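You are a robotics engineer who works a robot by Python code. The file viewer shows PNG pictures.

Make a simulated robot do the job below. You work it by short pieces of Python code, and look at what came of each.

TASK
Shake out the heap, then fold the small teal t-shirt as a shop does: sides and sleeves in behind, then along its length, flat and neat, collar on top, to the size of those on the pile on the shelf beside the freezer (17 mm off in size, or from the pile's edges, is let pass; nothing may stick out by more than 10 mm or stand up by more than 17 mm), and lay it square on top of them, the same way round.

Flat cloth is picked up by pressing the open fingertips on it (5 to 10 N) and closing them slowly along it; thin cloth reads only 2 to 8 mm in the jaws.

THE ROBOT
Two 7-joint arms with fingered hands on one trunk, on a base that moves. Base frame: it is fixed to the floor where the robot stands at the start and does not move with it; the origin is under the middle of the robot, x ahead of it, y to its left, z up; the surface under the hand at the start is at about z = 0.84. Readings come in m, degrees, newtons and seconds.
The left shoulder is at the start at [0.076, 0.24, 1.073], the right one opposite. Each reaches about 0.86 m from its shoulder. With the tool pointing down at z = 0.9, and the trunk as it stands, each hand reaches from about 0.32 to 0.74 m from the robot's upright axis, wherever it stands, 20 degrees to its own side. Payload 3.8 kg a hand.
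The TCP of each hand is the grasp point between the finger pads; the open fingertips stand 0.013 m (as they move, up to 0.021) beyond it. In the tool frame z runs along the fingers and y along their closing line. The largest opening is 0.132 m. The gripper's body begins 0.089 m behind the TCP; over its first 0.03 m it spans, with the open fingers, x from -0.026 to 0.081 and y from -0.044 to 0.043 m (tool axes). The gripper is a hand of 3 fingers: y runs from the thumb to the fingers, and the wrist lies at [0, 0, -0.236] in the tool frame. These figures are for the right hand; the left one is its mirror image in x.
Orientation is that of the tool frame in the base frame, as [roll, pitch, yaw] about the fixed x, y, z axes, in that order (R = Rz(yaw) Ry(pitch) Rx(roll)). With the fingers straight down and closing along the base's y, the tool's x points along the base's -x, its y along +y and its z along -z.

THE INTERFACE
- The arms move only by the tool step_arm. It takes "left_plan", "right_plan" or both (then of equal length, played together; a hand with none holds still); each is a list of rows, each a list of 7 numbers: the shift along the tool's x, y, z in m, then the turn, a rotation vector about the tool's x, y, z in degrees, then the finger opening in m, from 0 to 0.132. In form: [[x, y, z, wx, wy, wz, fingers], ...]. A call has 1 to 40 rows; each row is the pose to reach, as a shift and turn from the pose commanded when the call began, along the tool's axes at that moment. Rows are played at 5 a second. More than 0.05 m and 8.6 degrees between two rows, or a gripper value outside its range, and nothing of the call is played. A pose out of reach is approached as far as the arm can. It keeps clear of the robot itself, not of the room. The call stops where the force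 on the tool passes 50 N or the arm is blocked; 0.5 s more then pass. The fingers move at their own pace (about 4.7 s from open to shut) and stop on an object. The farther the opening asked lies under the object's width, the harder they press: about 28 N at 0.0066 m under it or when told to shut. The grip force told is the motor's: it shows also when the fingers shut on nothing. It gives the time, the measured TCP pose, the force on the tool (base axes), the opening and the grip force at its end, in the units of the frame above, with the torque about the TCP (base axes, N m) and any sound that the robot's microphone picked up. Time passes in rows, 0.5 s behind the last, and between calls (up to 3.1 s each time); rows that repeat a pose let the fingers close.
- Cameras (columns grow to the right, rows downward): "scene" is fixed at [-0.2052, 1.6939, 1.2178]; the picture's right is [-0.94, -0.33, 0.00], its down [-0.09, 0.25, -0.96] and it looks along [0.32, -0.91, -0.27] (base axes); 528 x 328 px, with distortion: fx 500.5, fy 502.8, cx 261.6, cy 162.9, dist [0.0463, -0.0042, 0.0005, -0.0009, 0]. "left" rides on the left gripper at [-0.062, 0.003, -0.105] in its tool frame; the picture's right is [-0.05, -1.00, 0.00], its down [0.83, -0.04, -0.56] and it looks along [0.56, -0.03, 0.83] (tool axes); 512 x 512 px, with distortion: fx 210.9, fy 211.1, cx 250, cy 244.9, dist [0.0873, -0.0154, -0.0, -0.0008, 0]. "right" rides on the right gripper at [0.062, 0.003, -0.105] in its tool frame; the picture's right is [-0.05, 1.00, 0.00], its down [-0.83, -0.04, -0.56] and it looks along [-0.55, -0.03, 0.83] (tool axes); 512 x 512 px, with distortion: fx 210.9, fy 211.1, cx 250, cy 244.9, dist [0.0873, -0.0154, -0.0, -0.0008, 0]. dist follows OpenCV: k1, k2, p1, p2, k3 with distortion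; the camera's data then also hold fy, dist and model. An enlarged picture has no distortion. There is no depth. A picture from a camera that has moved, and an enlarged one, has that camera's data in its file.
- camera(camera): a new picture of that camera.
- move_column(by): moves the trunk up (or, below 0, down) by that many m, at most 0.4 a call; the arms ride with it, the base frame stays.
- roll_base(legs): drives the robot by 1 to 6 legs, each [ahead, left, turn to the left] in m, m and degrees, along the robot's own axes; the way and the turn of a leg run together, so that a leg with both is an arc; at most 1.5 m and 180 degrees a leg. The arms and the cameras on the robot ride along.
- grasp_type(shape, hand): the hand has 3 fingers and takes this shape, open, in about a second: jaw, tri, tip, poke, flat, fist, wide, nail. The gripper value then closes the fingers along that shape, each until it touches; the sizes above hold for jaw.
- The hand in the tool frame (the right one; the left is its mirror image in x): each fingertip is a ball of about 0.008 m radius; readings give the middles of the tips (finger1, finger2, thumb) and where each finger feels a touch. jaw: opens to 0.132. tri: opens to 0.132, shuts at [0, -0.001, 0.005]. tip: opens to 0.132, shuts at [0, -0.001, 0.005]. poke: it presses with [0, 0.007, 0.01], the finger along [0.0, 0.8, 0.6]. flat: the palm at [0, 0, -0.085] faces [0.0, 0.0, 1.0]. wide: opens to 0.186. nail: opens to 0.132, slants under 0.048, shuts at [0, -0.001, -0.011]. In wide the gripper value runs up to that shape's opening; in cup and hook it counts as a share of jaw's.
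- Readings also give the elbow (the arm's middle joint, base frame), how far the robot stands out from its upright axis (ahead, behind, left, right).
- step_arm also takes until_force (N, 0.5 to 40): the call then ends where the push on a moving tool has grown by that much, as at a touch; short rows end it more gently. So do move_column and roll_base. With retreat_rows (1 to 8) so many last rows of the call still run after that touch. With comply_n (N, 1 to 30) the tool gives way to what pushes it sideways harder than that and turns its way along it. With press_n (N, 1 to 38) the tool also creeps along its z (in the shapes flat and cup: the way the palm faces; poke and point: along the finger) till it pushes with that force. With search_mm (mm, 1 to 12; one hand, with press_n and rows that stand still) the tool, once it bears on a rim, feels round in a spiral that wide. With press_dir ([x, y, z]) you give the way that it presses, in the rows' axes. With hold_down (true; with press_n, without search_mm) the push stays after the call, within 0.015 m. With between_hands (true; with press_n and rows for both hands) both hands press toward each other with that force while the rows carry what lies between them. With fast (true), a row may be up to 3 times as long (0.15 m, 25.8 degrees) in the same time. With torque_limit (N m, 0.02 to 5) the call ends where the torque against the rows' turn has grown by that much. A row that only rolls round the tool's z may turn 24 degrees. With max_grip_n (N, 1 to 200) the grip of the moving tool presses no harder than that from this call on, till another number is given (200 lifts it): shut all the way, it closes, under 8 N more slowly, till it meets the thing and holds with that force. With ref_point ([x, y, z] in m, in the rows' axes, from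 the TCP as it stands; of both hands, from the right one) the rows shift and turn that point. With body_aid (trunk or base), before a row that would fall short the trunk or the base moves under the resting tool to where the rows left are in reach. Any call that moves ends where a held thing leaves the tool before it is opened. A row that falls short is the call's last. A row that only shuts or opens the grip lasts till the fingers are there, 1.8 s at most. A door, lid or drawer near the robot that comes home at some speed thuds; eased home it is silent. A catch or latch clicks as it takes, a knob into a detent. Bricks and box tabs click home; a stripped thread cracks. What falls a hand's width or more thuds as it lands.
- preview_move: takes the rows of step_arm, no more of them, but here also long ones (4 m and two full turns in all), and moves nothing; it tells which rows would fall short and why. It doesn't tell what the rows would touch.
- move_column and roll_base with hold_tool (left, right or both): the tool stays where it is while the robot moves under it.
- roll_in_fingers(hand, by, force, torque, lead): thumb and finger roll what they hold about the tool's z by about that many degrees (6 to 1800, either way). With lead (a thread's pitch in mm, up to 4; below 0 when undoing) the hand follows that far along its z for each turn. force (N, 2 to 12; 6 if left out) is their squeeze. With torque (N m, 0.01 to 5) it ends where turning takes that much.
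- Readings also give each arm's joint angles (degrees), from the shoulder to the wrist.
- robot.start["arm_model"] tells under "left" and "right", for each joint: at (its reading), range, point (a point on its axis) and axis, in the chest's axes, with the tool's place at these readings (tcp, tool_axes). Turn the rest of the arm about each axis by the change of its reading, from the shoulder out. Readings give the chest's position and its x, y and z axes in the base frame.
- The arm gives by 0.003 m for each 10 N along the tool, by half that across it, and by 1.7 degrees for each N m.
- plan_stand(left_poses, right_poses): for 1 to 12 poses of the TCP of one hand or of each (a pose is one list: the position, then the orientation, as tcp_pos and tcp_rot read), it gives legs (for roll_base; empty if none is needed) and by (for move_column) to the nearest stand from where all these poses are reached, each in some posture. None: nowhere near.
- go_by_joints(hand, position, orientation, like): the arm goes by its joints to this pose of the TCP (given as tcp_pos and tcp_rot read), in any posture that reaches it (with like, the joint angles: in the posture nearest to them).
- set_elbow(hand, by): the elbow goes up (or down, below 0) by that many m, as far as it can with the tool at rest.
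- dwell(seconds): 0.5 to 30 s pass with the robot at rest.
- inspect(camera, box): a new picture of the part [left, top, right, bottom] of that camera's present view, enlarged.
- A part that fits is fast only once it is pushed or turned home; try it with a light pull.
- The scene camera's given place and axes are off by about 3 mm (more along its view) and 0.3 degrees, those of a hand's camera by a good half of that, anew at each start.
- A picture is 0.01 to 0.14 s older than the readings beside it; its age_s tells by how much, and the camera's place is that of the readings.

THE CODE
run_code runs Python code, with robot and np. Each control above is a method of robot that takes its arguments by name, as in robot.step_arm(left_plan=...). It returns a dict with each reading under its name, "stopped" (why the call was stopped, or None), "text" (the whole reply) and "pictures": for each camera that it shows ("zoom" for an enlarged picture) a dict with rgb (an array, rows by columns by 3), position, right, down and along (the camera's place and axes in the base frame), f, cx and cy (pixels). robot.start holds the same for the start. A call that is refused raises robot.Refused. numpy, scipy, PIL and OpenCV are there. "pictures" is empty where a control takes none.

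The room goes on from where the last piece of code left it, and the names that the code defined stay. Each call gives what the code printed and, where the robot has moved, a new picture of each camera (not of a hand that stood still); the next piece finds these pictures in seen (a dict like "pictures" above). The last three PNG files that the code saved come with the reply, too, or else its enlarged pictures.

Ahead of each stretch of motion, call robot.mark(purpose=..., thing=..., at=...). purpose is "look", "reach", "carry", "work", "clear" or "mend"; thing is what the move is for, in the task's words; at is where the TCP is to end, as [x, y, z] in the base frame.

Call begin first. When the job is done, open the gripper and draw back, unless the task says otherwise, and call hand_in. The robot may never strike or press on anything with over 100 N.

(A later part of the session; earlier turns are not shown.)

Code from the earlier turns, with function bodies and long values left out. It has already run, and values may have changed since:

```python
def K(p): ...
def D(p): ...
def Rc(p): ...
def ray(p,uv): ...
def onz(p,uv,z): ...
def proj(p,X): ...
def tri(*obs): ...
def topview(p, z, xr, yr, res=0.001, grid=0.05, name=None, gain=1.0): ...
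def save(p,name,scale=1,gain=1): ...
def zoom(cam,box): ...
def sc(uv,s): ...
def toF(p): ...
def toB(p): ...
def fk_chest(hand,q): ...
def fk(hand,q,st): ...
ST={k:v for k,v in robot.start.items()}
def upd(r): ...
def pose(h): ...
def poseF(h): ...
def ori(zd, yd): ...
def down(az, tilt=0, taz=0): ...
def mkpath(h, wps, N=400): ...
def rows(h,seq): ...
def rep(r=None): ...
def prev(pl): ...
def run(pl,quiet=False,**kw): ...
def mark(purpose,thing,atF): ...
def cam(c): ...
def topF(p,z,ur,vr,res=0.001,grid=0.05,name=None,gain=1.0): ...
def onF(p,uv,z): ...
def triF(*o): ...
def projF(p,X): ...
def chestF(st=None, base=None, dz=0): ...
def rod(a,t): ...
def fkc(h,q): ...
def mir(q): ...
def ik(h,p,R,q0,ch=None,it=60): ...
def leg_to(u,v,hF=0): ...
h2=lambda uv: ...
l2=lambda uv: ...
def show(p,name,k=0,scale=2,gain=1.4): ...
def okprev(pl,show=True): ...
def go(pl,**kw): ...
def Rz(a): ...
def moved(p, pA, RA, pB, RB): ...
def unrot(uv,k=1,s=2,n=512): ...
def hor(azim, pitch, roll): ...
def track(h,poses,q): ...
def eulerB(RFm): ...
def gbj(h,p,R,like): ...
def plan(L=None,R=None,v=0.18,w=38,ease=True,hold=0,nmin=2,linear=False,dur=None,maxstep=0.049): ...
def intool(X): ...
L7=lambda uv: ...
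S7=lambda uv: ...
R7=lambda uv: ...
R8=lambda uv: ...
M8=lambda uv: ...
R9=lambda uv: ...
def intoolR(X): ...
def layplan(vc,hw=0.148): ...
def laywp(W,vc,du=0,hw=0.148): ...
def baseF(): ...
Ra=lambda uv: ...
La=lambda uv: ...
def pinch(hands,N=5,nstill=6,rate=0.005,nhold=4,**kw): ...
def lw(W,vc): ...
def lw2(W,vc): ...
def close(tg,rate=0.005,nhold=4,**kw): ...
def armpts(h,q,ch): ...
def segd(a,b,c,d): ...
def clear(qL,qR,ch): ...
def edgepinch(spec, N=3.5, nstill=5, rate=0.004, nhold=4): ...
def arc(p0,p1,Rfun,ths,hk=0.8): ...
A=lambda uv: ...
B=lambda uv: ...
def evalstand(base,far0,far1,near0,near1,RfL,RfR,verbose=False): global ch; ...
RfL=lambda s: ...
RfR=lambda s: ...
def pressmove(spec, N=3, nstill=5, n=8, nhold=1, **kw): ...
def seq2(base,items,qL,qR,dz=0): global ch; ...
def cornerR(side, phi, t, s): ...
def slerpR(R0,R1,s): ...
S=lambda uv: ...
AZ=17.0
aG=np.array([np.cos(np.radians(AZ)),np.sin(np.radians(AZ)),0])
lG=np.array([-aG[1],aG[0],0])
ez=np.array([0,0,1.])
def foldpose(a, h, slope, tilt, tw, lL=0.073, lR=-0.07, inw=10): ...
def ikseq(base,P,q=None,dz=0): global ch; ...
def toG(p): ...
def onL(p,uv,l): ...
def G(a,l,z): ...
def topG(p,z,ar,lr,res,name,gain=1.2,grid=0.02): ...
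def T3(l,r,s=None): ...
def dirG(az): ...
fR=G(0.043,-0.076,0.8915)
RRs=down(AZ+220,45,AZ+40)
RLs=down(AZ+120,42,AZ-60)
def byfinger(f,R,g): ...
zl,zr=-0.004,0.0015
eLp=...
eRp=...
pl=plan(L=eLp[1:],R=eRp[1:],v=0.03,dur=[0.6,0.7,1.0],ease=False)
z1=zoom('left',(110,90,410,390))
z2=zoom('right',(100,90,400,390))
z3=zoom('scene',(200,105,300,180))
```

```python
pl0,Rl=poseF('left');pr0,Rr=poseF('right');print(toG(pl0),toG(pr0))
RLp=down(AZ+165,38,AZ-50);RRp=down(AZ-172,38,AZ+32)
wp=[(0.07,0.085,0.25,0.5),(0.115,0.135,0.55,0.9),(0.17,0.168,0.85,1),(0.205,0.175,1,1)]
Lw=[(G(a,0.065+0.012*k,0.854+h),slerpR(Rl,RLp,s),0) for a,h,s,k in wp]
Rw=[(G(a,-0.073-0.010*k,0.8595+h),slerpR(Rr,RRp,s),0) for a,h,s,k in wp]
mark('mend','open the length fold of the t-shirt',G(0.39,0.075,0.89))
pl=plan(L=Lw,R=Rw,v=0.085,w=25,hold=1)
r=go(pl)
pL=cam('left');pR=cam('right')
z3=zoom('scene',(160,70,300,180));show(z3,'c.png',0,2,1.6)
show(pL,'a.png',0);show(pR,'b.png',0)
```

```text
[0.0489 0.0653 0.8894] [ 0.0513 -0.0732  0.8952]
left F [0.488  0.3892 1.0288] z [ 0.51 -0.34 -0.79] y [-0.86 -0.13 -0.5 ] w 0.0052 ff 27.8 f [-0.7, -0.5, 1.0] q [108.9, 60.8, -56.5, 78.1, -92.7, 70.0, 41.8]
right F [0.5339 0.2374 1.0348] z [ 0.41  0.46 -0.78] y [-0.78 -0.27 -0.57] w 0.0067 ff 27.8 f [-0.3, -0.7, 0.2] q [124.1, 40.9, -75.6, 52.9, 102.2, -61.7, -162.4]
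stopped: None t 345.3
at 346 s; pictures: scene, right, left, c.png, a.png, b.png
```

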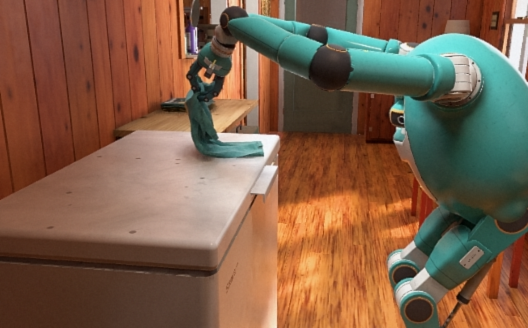

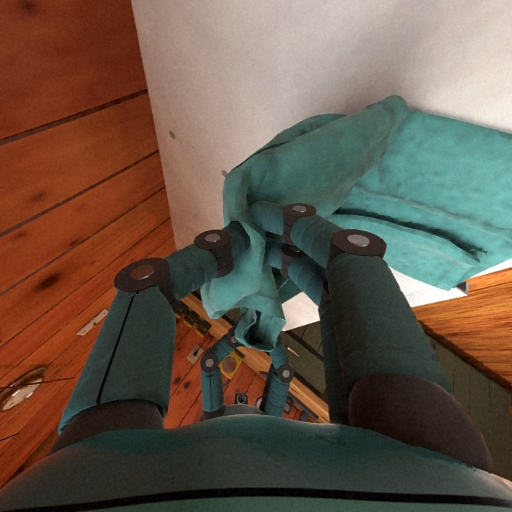

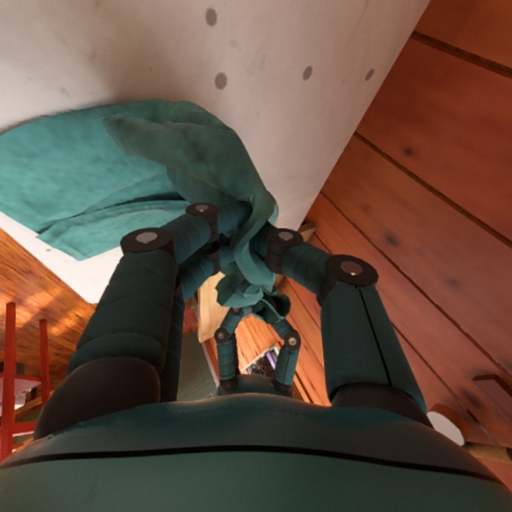

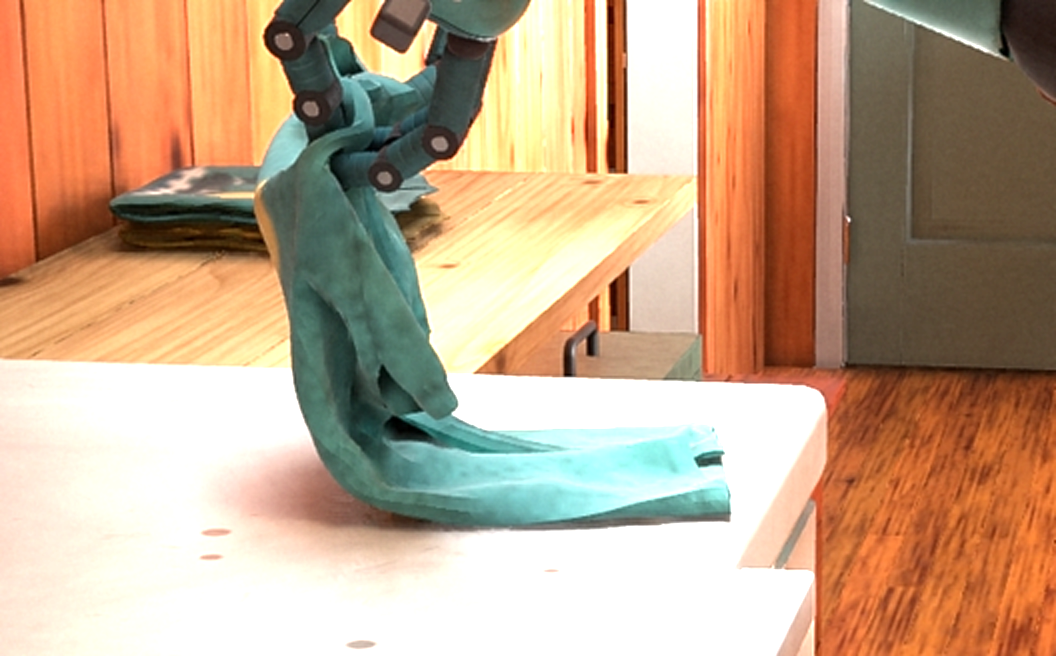

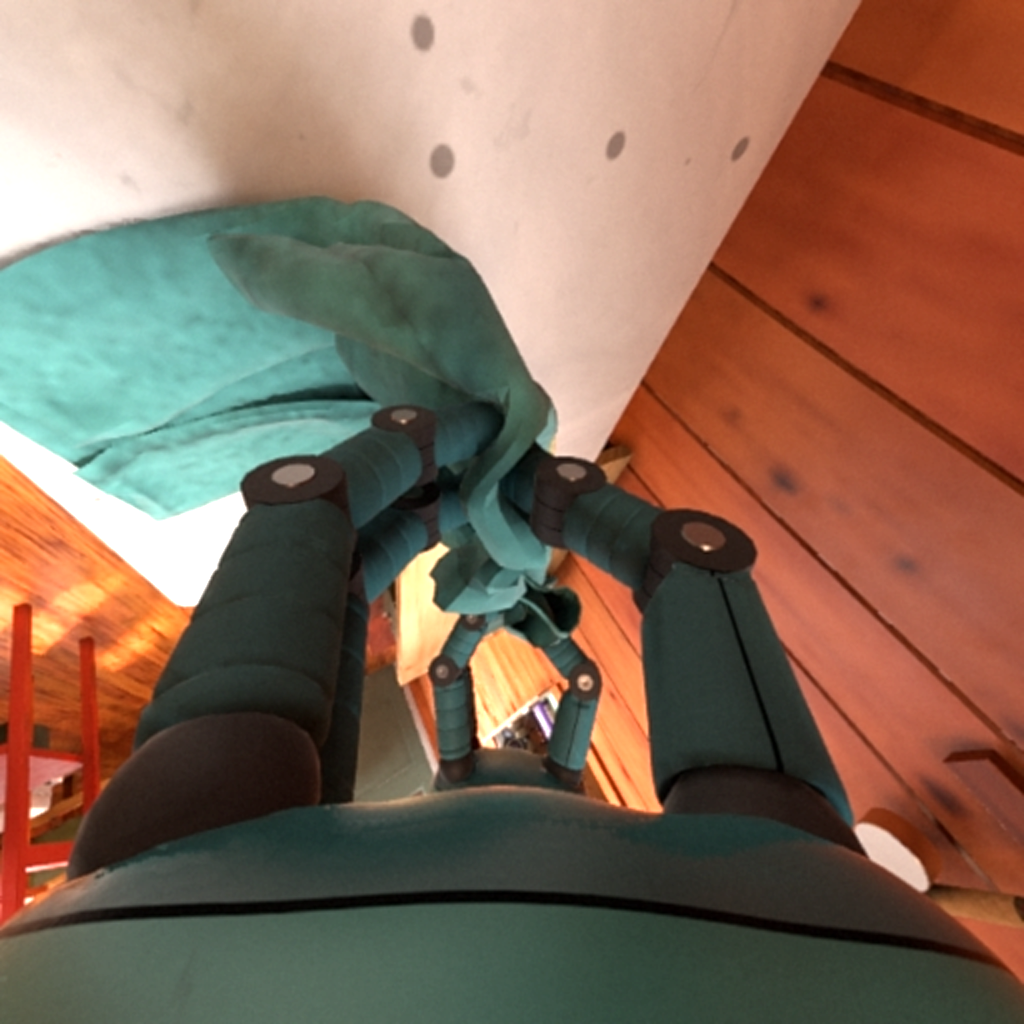

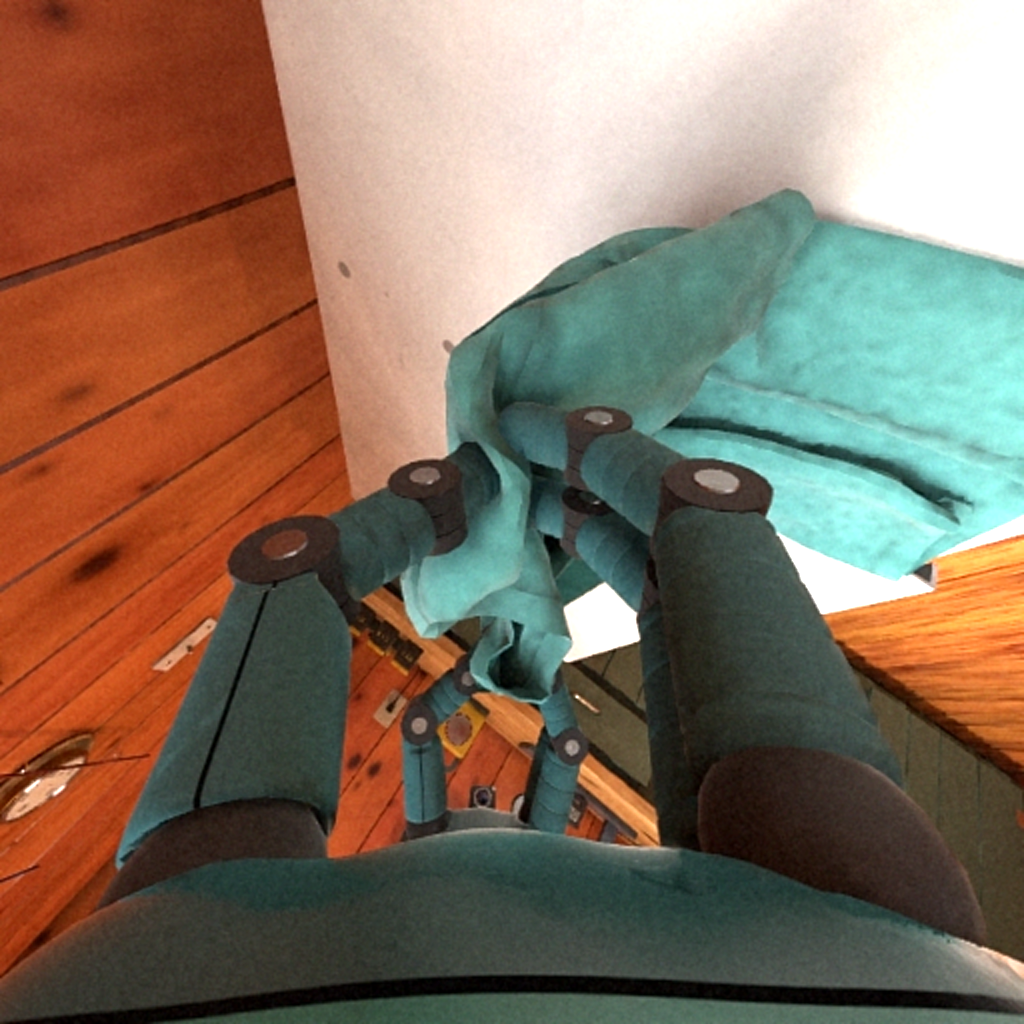

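```python
RLe=down(AZ+205,24,AZ-30);RRe=down(AZ-195,28,AZ+25)
pl0,Rl=poseF('left');pr0,Rr=poseF('right')
wp=[(0.26,0.16,0.3),(0.31,0.115,0.6),(0.36,0.068,0.9),(0.392,0.036,1)]
Lw=[(G(a,0.077,0.854+h),slerpR(Rl,RLe,s),0) for a,h,s in wp]
Rw=[(G(a,-0.084,0.8595+h),slerpR(Rr,RRe,s),0) for a,h,s in wp]
q=ikseq((-0.018,0.27,3),[((pl0,Rl),(pr0,Rr))]+list(zip(Lw,Rw)))
lg=leg_to(-0.02,0.27,3);print(lg)
r=upd(robot.roll_base(legs=[lg],hold_tool='both'));rep(r);print(baseF())
if not r['stopped']:
    pl=plan(L=Lw,R=Rw,v=0.10,w=25,hold=1)
    r=go(pl)
pL=cam('left');pR=cam('right')
z3=zoom('scene',(120,100,290,200));show(z3,'c.png',0,2,1.5)
show(pL,'a.png',0);show(pR,'b.png',0)
```

```text
[0.488 0.389 1.029] [111.  76. -58. 125. -96.  71.  79.] 0.0 0.0 [0.534 0.237 1.035] [ 118.   70.  -67.  113.   90.  -63. -128.] 0.0 0.0 cl 0.159
[0.54  0.406 1.014] [115.  72. -66. 113. -96.  71.  83.] 0.0 0.0 [0.587 0.252 1.02 ] [ 117.   62.  -68.   99.   89.  -66. -128.] 0.0 0.0 cl 0.161
[0.588 0.421 0.969] [115.  67. -73. 102. -98.  70.  88.] 0.0 0.0 [0.635 0.267 0.974] [ 115.   53.  -70.   85.   87.  -66. -127.] 0.0 0.0 cl 0.161
[0.636 0.435 0.922] [114.  59. -79.  88. -97.  68.  92.] 0.0 0.0 [0.683 0.281 0.928] [ 114.   42.  -72.   67.   87.  -66. -130.] 0.0 0.0 cl 0.161
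[0.667 0.445 0.89 ] [113.  55. -81.  77. -96.  66.  89.] 0.0 0.0 [0.714 0.291 0.896] [ 112.   34.  -71.   52.   87.  -65. -136.] 0.0 0.0 cl 0.161
[0.18866919756726933, 0.04939443094023988, 0.0]
left F [0.4876 0.3929 1.0291] z [ 0.51 -0.34 -0.79] y [-0.86 -0.14 -0.5 ] w 0.0052 ff 28.4 f [-0.5, -0.6, 1.1] q [108.0, 74.5, -53.5, 124.2, -96.4, 73.5, 78.3]
right F [0.5353 0.2407 1.0345] z [ 0.4   0.47 -0.79] y [-0.78 -0.28 -0.56] w 0.0067 ff 27.4 f [-0.5, -0.6, 0.2] q [125.9, 71.7, -77.7, 112.0, 93.9, -58.0, -129.0]
stopped: None t 350.6
[-0.0203  0.2692  3.1   ]
left F [0.6665 0.4448 0.8896] z [ 0.4  -0.09 -0.91] y [-0.7  -0.68 -0.23] w 0.0052 ff 28.0 f [0.4, -1.4, 1.0] q [103.7, 51.3, -64.1, 76.2, -105.9, 74.5, 87.2]
right F [0.7133 0.2905 0.8953] z [ 0.35  0.32 -0.88] y [-0.93  0.03 -0.36] w 0.0063 ff 27.3 f [-1.0, 0.4, 0.3] q [116.2, 35.8, -81.3, 52.4, 95.7, -59.8, -136.8]
stopped: None t 354.2
at 354 s; pictures: scene, right, left, c.png, a.png, b.png
```

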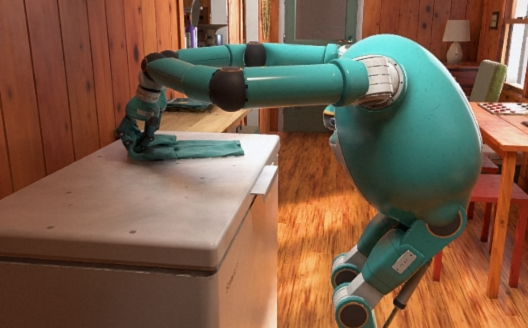

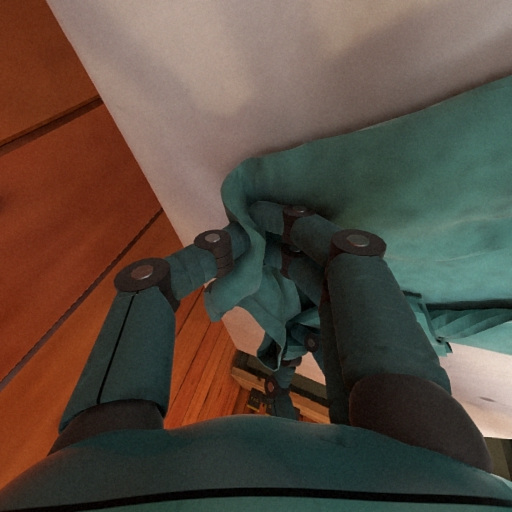

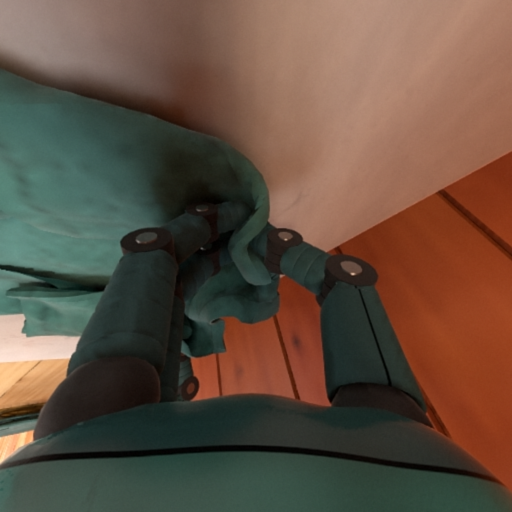

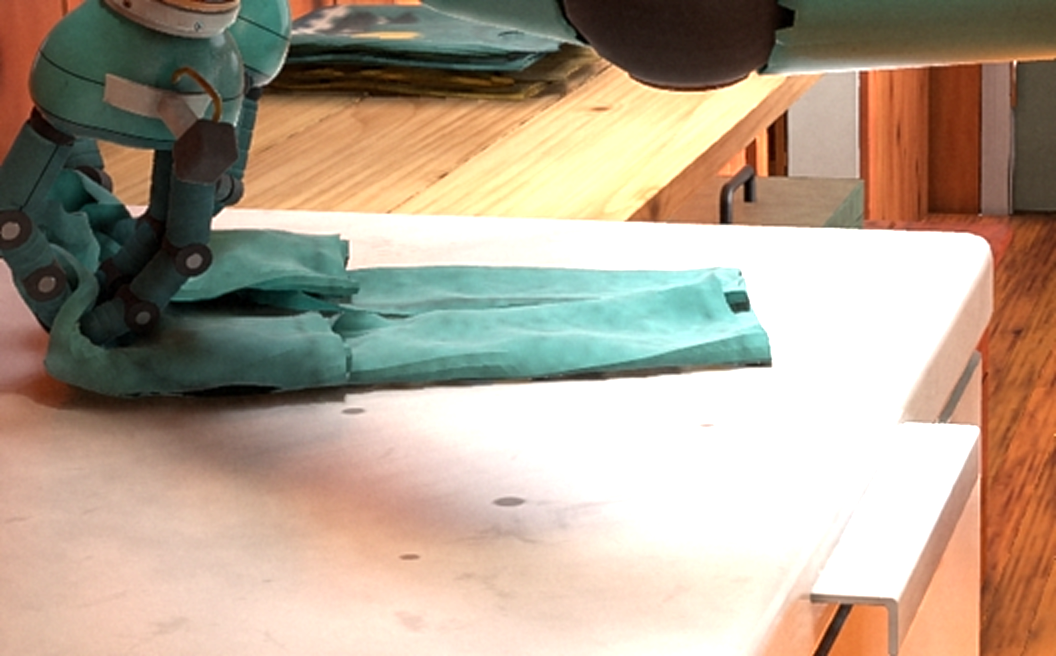

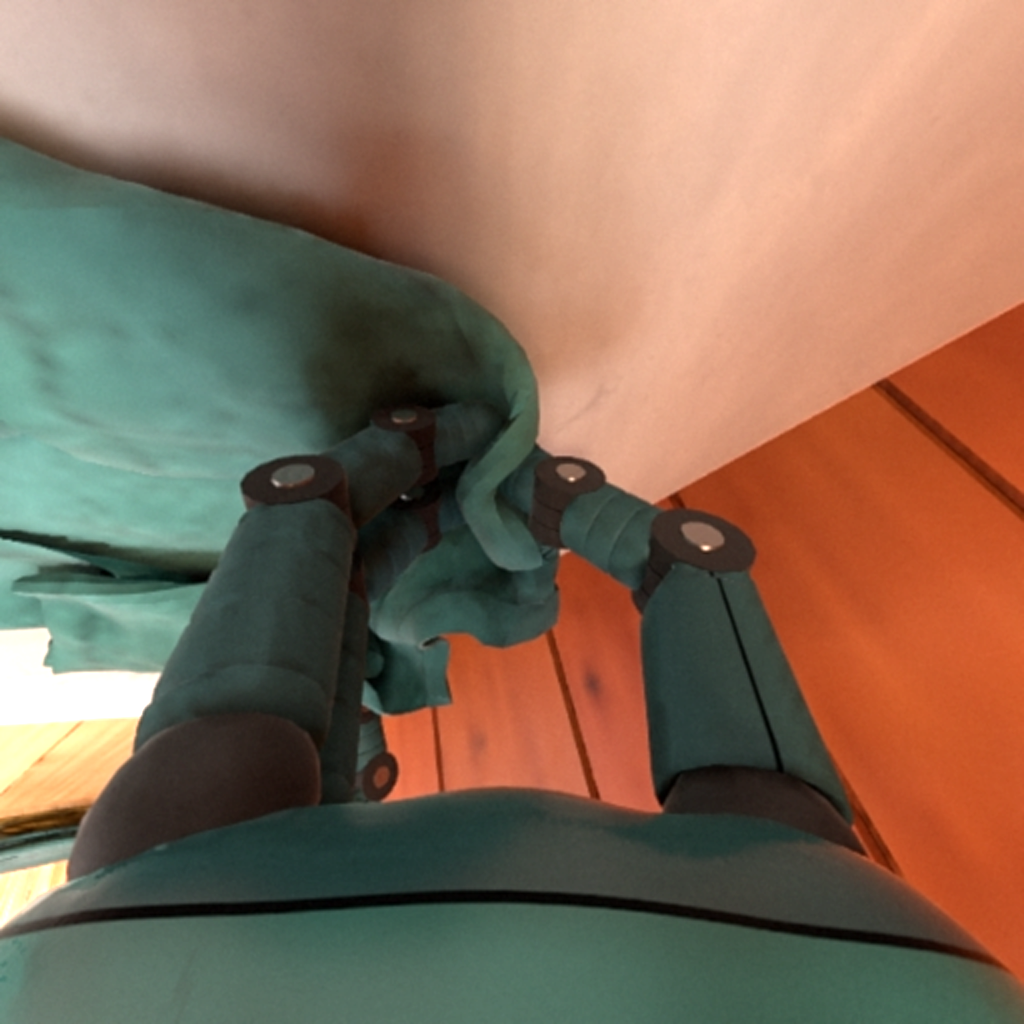

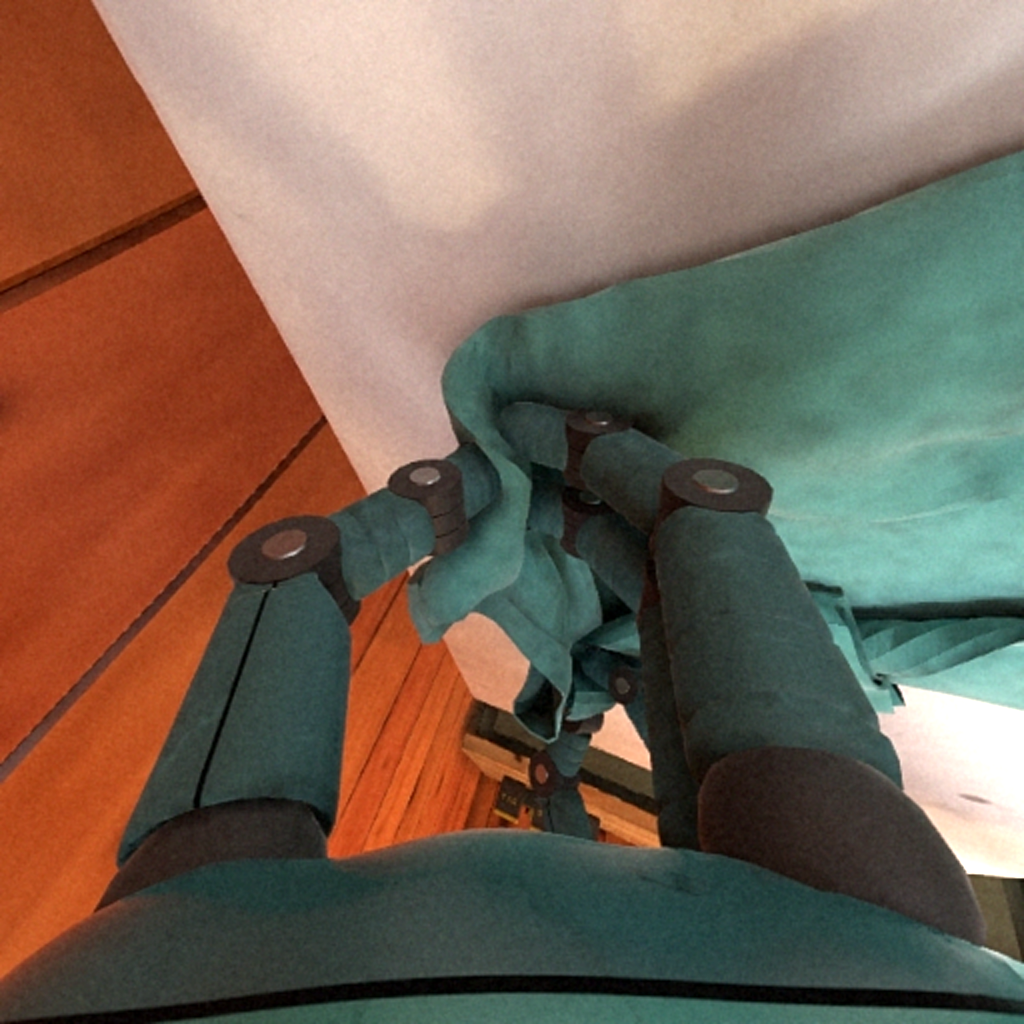

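```python
pl0,Rl=poseF('left');pr0,Rr=poseF('right')
mark('clear','collar end of the t-shirt',G(0.30,0.075,0.98))
n=8
pl={'left':[(pl0+(-Rl[:,1]*0.022+0.004*ez)*(i+1)/n,Rl,0.005+0.045*(i+1)/n) for i in range(n)],
    'right':[(pr0+(-Rr[:,1]*0.018+0.004*ez)*(i+1)/n,Rr,0.006+0.045*(i+1)/n) for i in range(n)]}
r=go(pl)
z3=zoom('scene',(110,100,230,180));show(z3,'c.png',0,2,1.7)
```

```text
left F [0.6815 0.4598 0.8993] z [ 0.4  -0.09 -0.91] y [-0.69 -0.68 -0.24] w 0.0496 ff 0.1 f [-0.4, -0.1, 0.6] q [104.7, 50.8, -63.5, 71.1, -104.5, 74.6, 82.7]
right F [0.73   0.2901 0.9057] z [ 0.35  0.32 -0.88] y [-0.93  0.03 -0.36] w 0.0496 ff 0.0 f [0.3, -1.1, -0.1] q [117.0, 32.1, -79.5, 43.1, 97.4, -61.9, -142.8]
stopped: None t 356.3
at 356 s; pictures: scene, right, left, c.png
```

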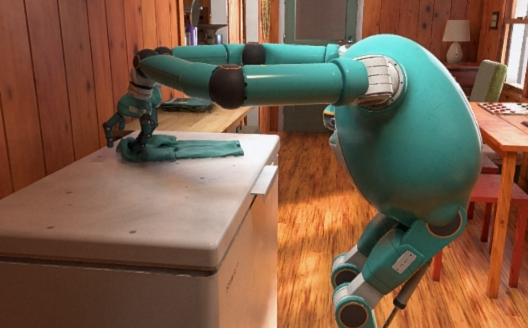

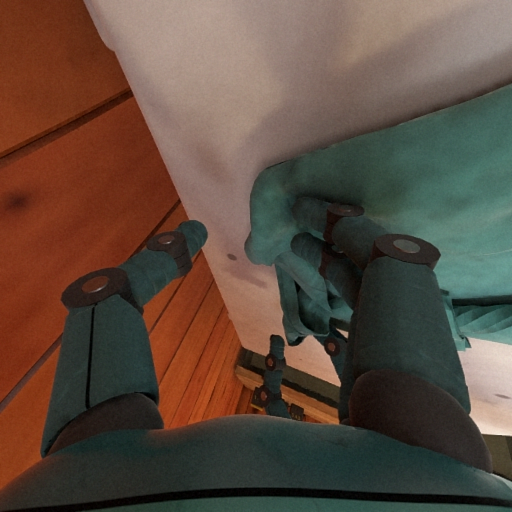

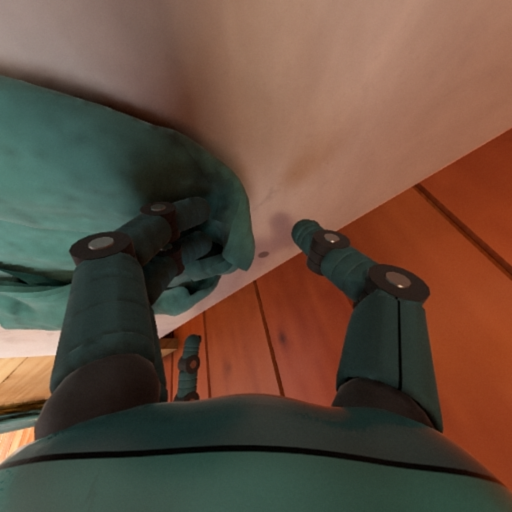

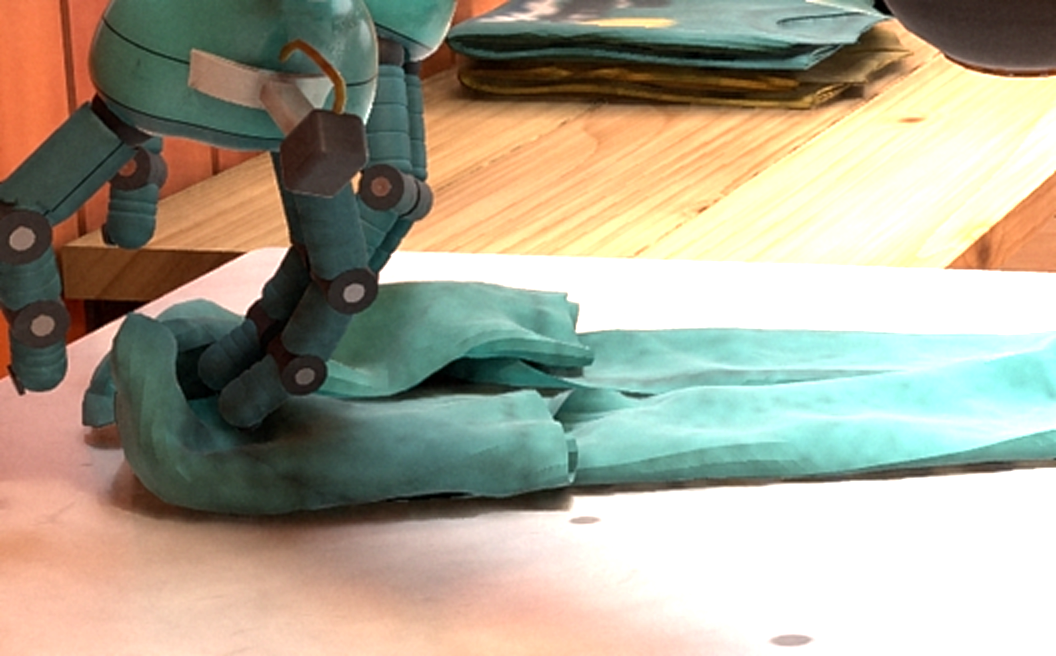

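```python
pl0,Rl=poseF('left');pr0,Rr=poseF('right')
Rl2=down(AZ+200,30,AZ-10);Rr2=down(AZ-195,38,AZ+15)
pL1=pl0+0.05*dirG(15)+0.002*ez;pR1=pr0+0.04*dirG(-12)+0.004*ez
RvL=down(180+AZ,8,AZ)
pl=plan(L=[(pL1,Rl2,0.055),(pL1+0.035*ez-0.01*aG,Rl2,0.06),(G(0.30,0.085,0.99),RvL,0.10)],R=[(pR1,Rr2,0.055),(pR1+0.035*ez-0.01*aG,Rr2,0.06),(G(0.30,-0.085,0.995),RvL,0.10)],v=[0.06,0.1,0.14],w=30,hold=1)
r=go(pl)
pL=cam('left');pR=cam('right')
topG(pL,0.862,(0.05,0.53),(-0.17,0.17),0.0005,'a.png',1.3);topG(pR,0.867,(0.05,0.53),(-0.17,0.17),0.0005,'b.png',1.3)
z3=zoom('scene',(100,110,260,190));show(z3,'c.png',0,2,1.5)
```

```text
left F [0.5773 0.4257 0.9903] z [ 0.13  0.04 -0.99] y [-0.95 -0.29 -0.14] w 0.0977 ff 0.0 f [0.3, -0.3, 1.0] q [118.5, 49.9, -65.9, 77.1, -90.5, 100.7, 67.6]
right F [0.6263 0.263  0.9953] z [ 0.13  0.04 -0.99] y [-0.95 -0.29 -0.14] w 0.0984 ff 0.1 f [-0.1, -0.7, 0.2] q [130.2, 36.3, -83.8, 55.0, 102.3, -89.6, -146.8]
stopped: None t 359.9
at 360 s; pictures: scene, right, left, a.png, b.png, c.png
```

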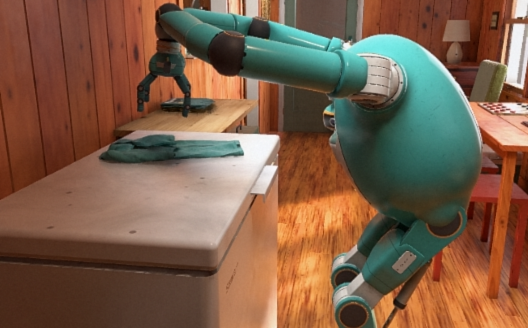

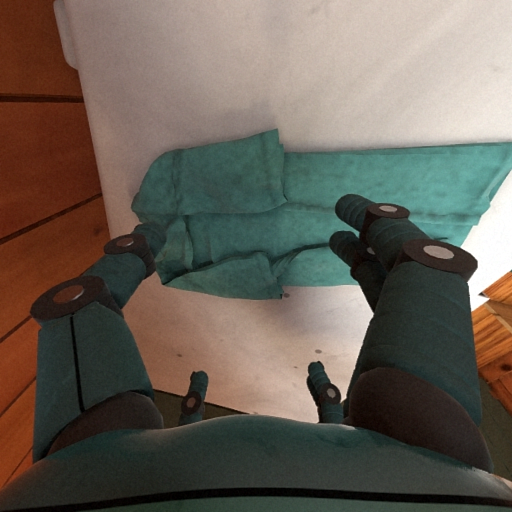

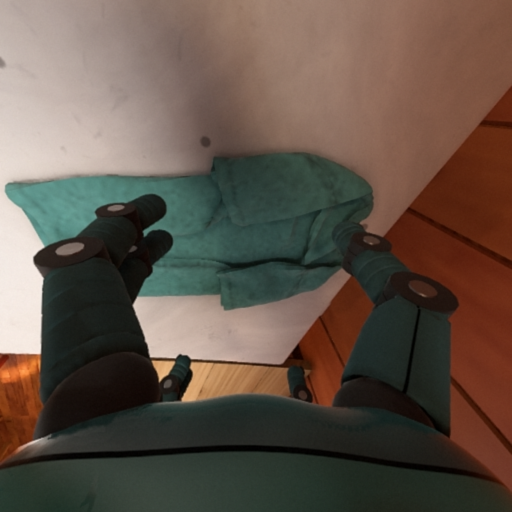

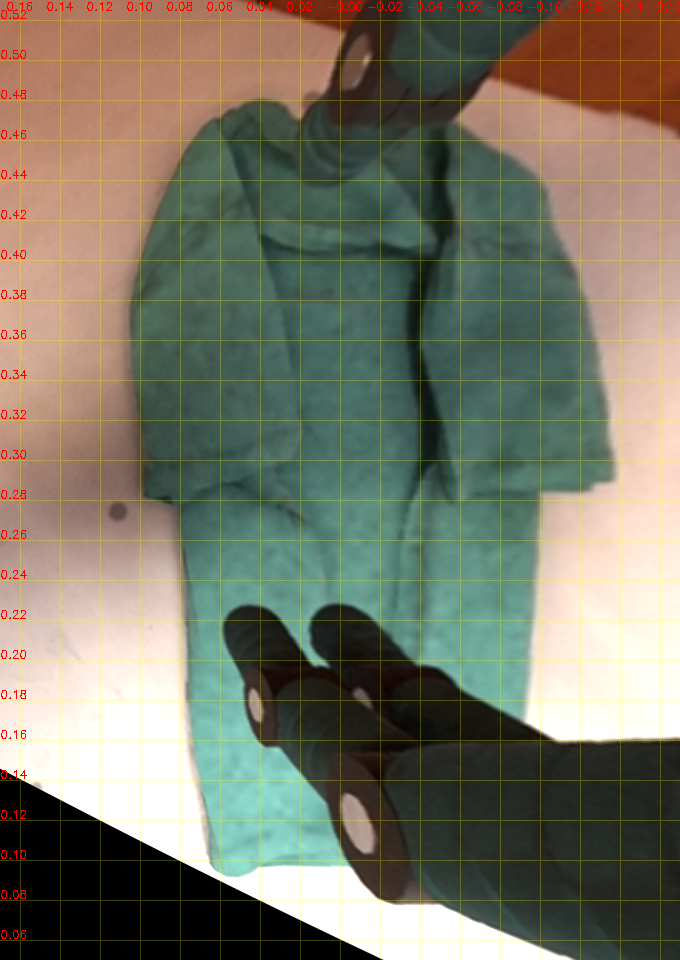

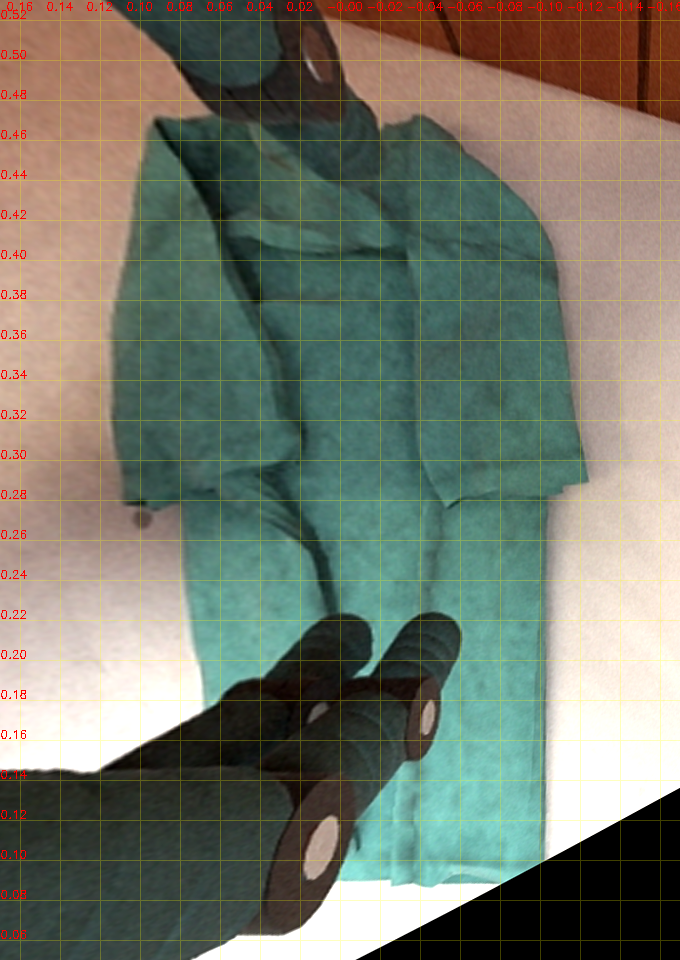

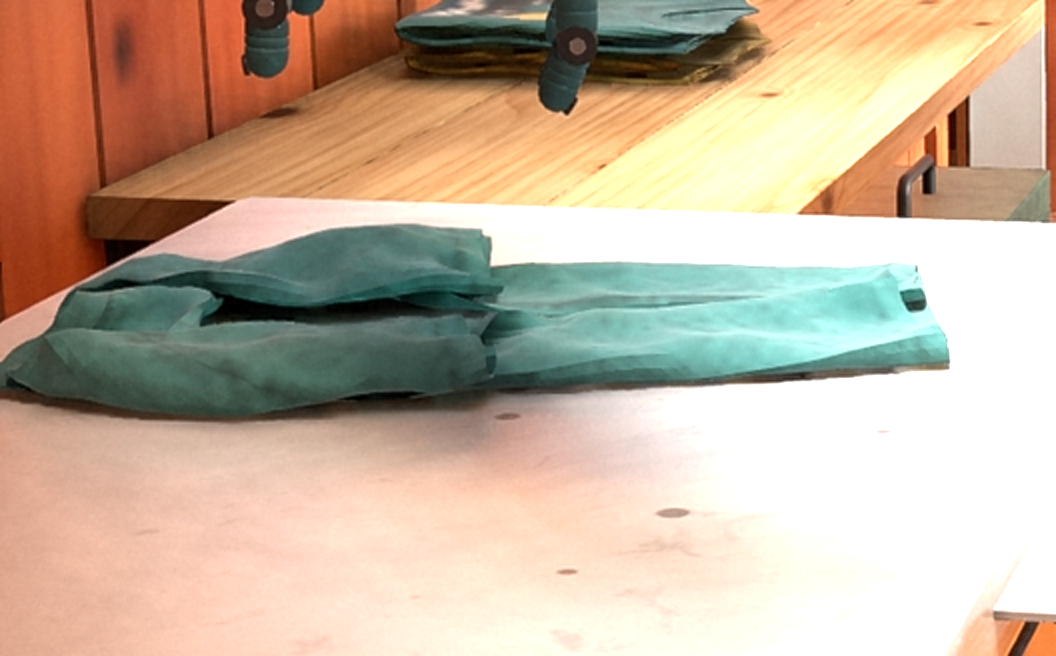

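```python
z1=zoom('left',(200,135,390,325));show(z1,'a.png',1,2,2.0)
z2=zoom('right',(115,120,305,310));show(z2,'b.png',3,2,1.8)
z3=zoom('scene',(95,122,183,177));show(z3,'c.png',0,2,1.9)
```

```text
at 360 s; pictures: a.png, b.png, c.png
```

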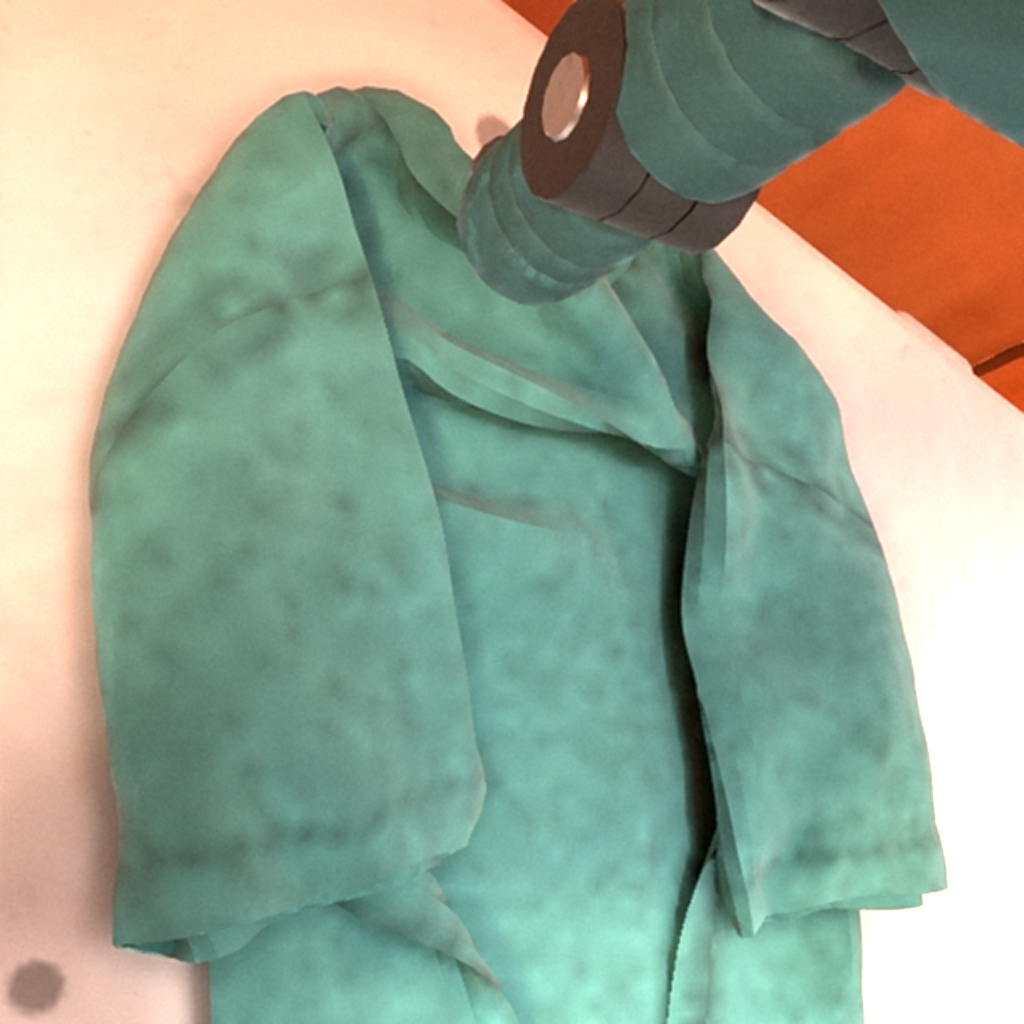

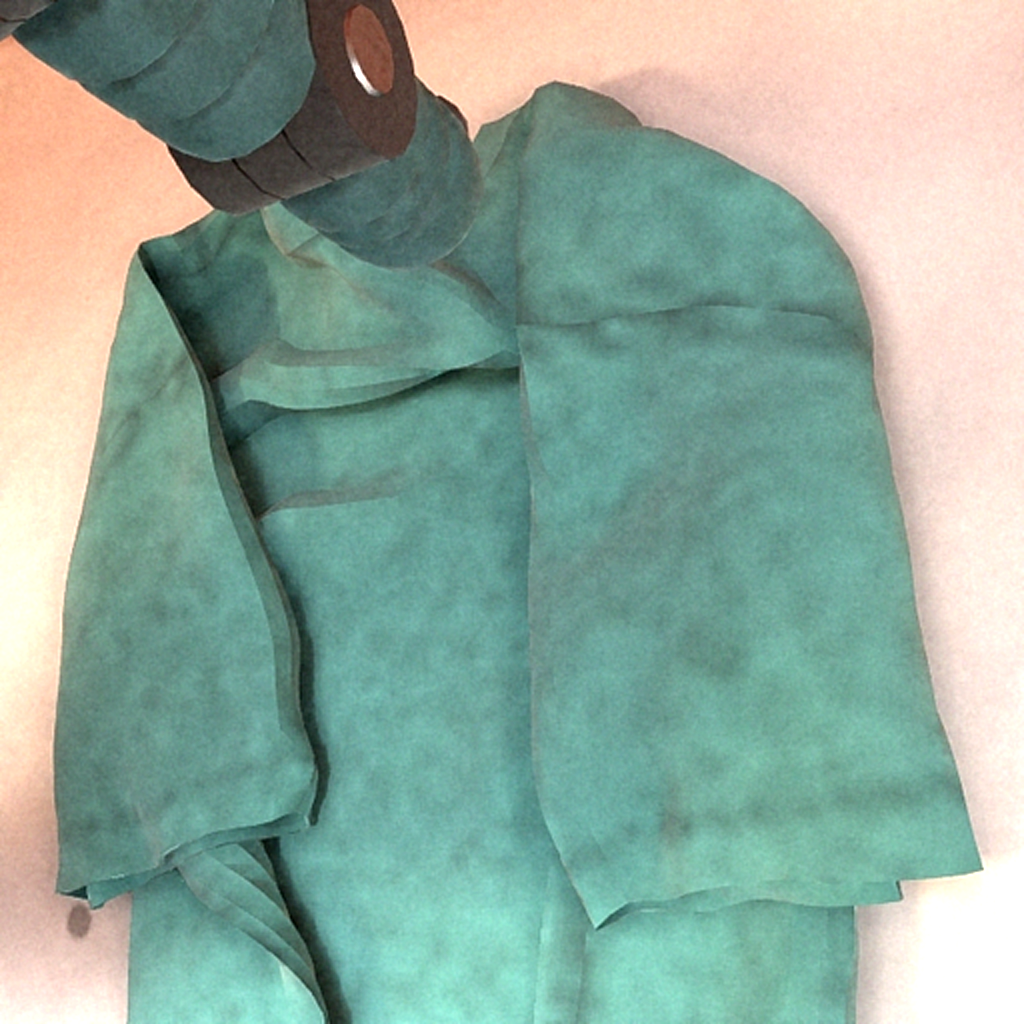

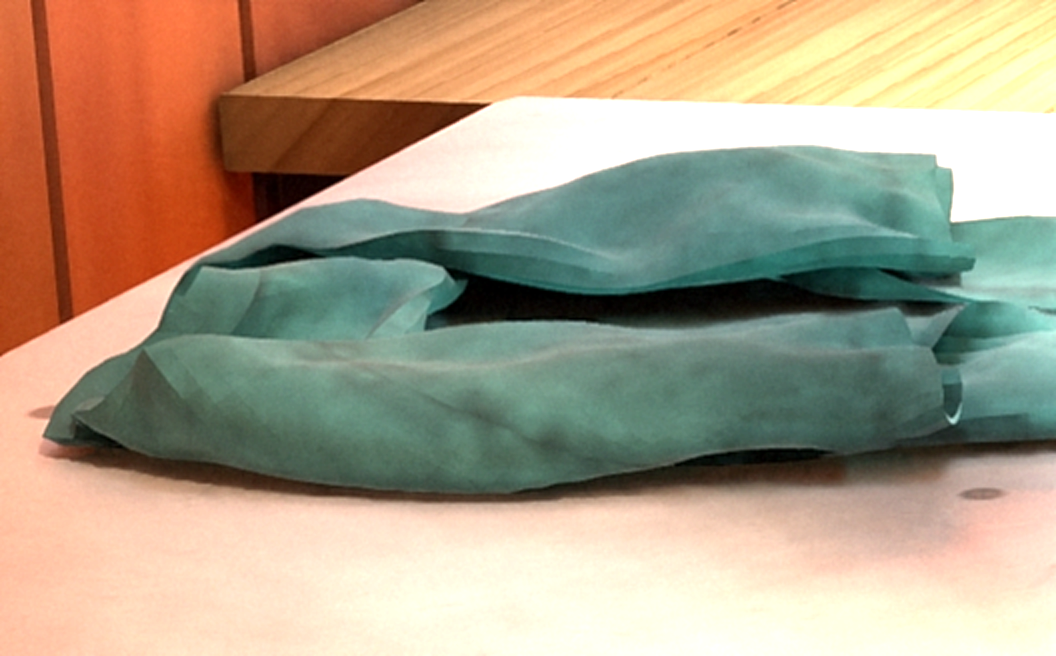

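```python
mark('mend','slide the t-shirt strip near and straight',[0.545,0.267,0.862])
Rv=down(180+AZ)
aL_,aR_=0.335,0.172
pl=plan(L=[(G(aL_,0.01,0.93),Rv,0.04),(G(aL_,-0.008,0.885),Rv,0.04),(G(aL_,-0.008,0.8625),Rv,0.04)],R=[(G(aR_+0.02,-0.05,0.94),Rv,0.04),(G(aR_,-0.017,0.89),Rv,0.04),(G(aR_,-0.017,0.868),Rv,0.04)],v=[0.13,0.1,0.04],hold=2)
q=ikseq(tuple(baseF()),[(pl['left'][i],pl['right'][i]) for i in(3,6,9,-1)])
q=ikseq(tuple(baseF()),[(([0.55,0.268,0.862],down(180)),([0.387,0.26,0.868],down(180)))],q)
okprev(pl)
```

```text
[0.6   0.406 0.983] [130.  46. -87.  66. -76.  90.  61.] 0.0 0.0 [0.589 0.263 0.989] [ 131.   40.  -85.   66.  105.  -90. -140.] 0.0 0.0 cl 0.143
[0.617 0.388 0.964] [131.  39. -93.  55. -70.  88.  56.] 0.0 0.0 [0.554 0.264 0.972] [ 130.   43.  -85.   75.  106.  -89. -134.] 0.0 0.0 cl 0.139
[0.629 0.37  0.939] [129.  32. -95.  44. -68.  89.  51.] 0.0 0.0 [0.523 0.264 0.949] [ 129.   44.  -86.   83.  107.  -87. -129.] 0.0 0.0 cl 0.144
[0.637 0.347 0.862] [122.  24. -94.  36. -71.  84.  50.] 0.0 0.0 [0.484 0.291 0.868] [ 122.   41.  -88.   90.  101.  -80. -119.] 0.0 0.0 cl 0.12
[0.55  0.268 0.862] [125.  28. -93.  65. -74.  80.  58.] 0.0 0.0 [0.387 0.26  0.868] [123.  49. -87. 116.  99. -78. -85.] 0.0 0.0 cl 0.134
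20 rows: ['every row is in reach']
at 360 s; pictures: scene
```

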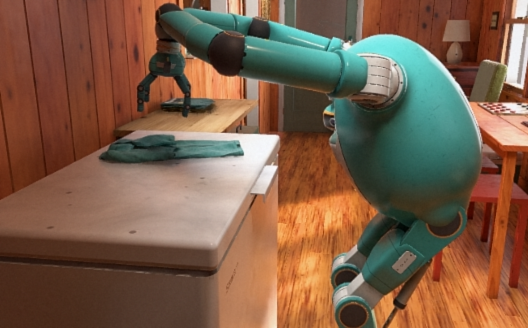

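```python
r=run(pl);print(ST.get('left_mean force'),ST.get('right_mean force'))
pL=cam('left');pR=cam('right')
z3=zoom('scene',(100,110,260,190));show(z3,'c.png',0,2,1.5)
```

```text
left F [0.636  0.3465 0.863 ] z [-0. -0. -1.] y [-0.96 -0.29  0.  ] w 0.04 ff 0.1 f [0.9, 0.3, 2.4] q [115.0, 23.5, -70.9, 36.4, -93.1, 91.9, 51.1]
right F [0.4837 0.2918 0.8692] z [-0. -0. -1.] y [-0.96 -0.29  0.  ] w 0.0396 ff 0.1 f [-0.7, -1.3, 5.1] q [123.1, 40.5, -88.5, 90.2, 101.7, -79.9, -119.3]
stopped: None t 364.3
[0.71, 0.25, 2.55] [-0.68, -1.33, 4.99]
at 364 s; pictures: scene, right, left, c.png
```

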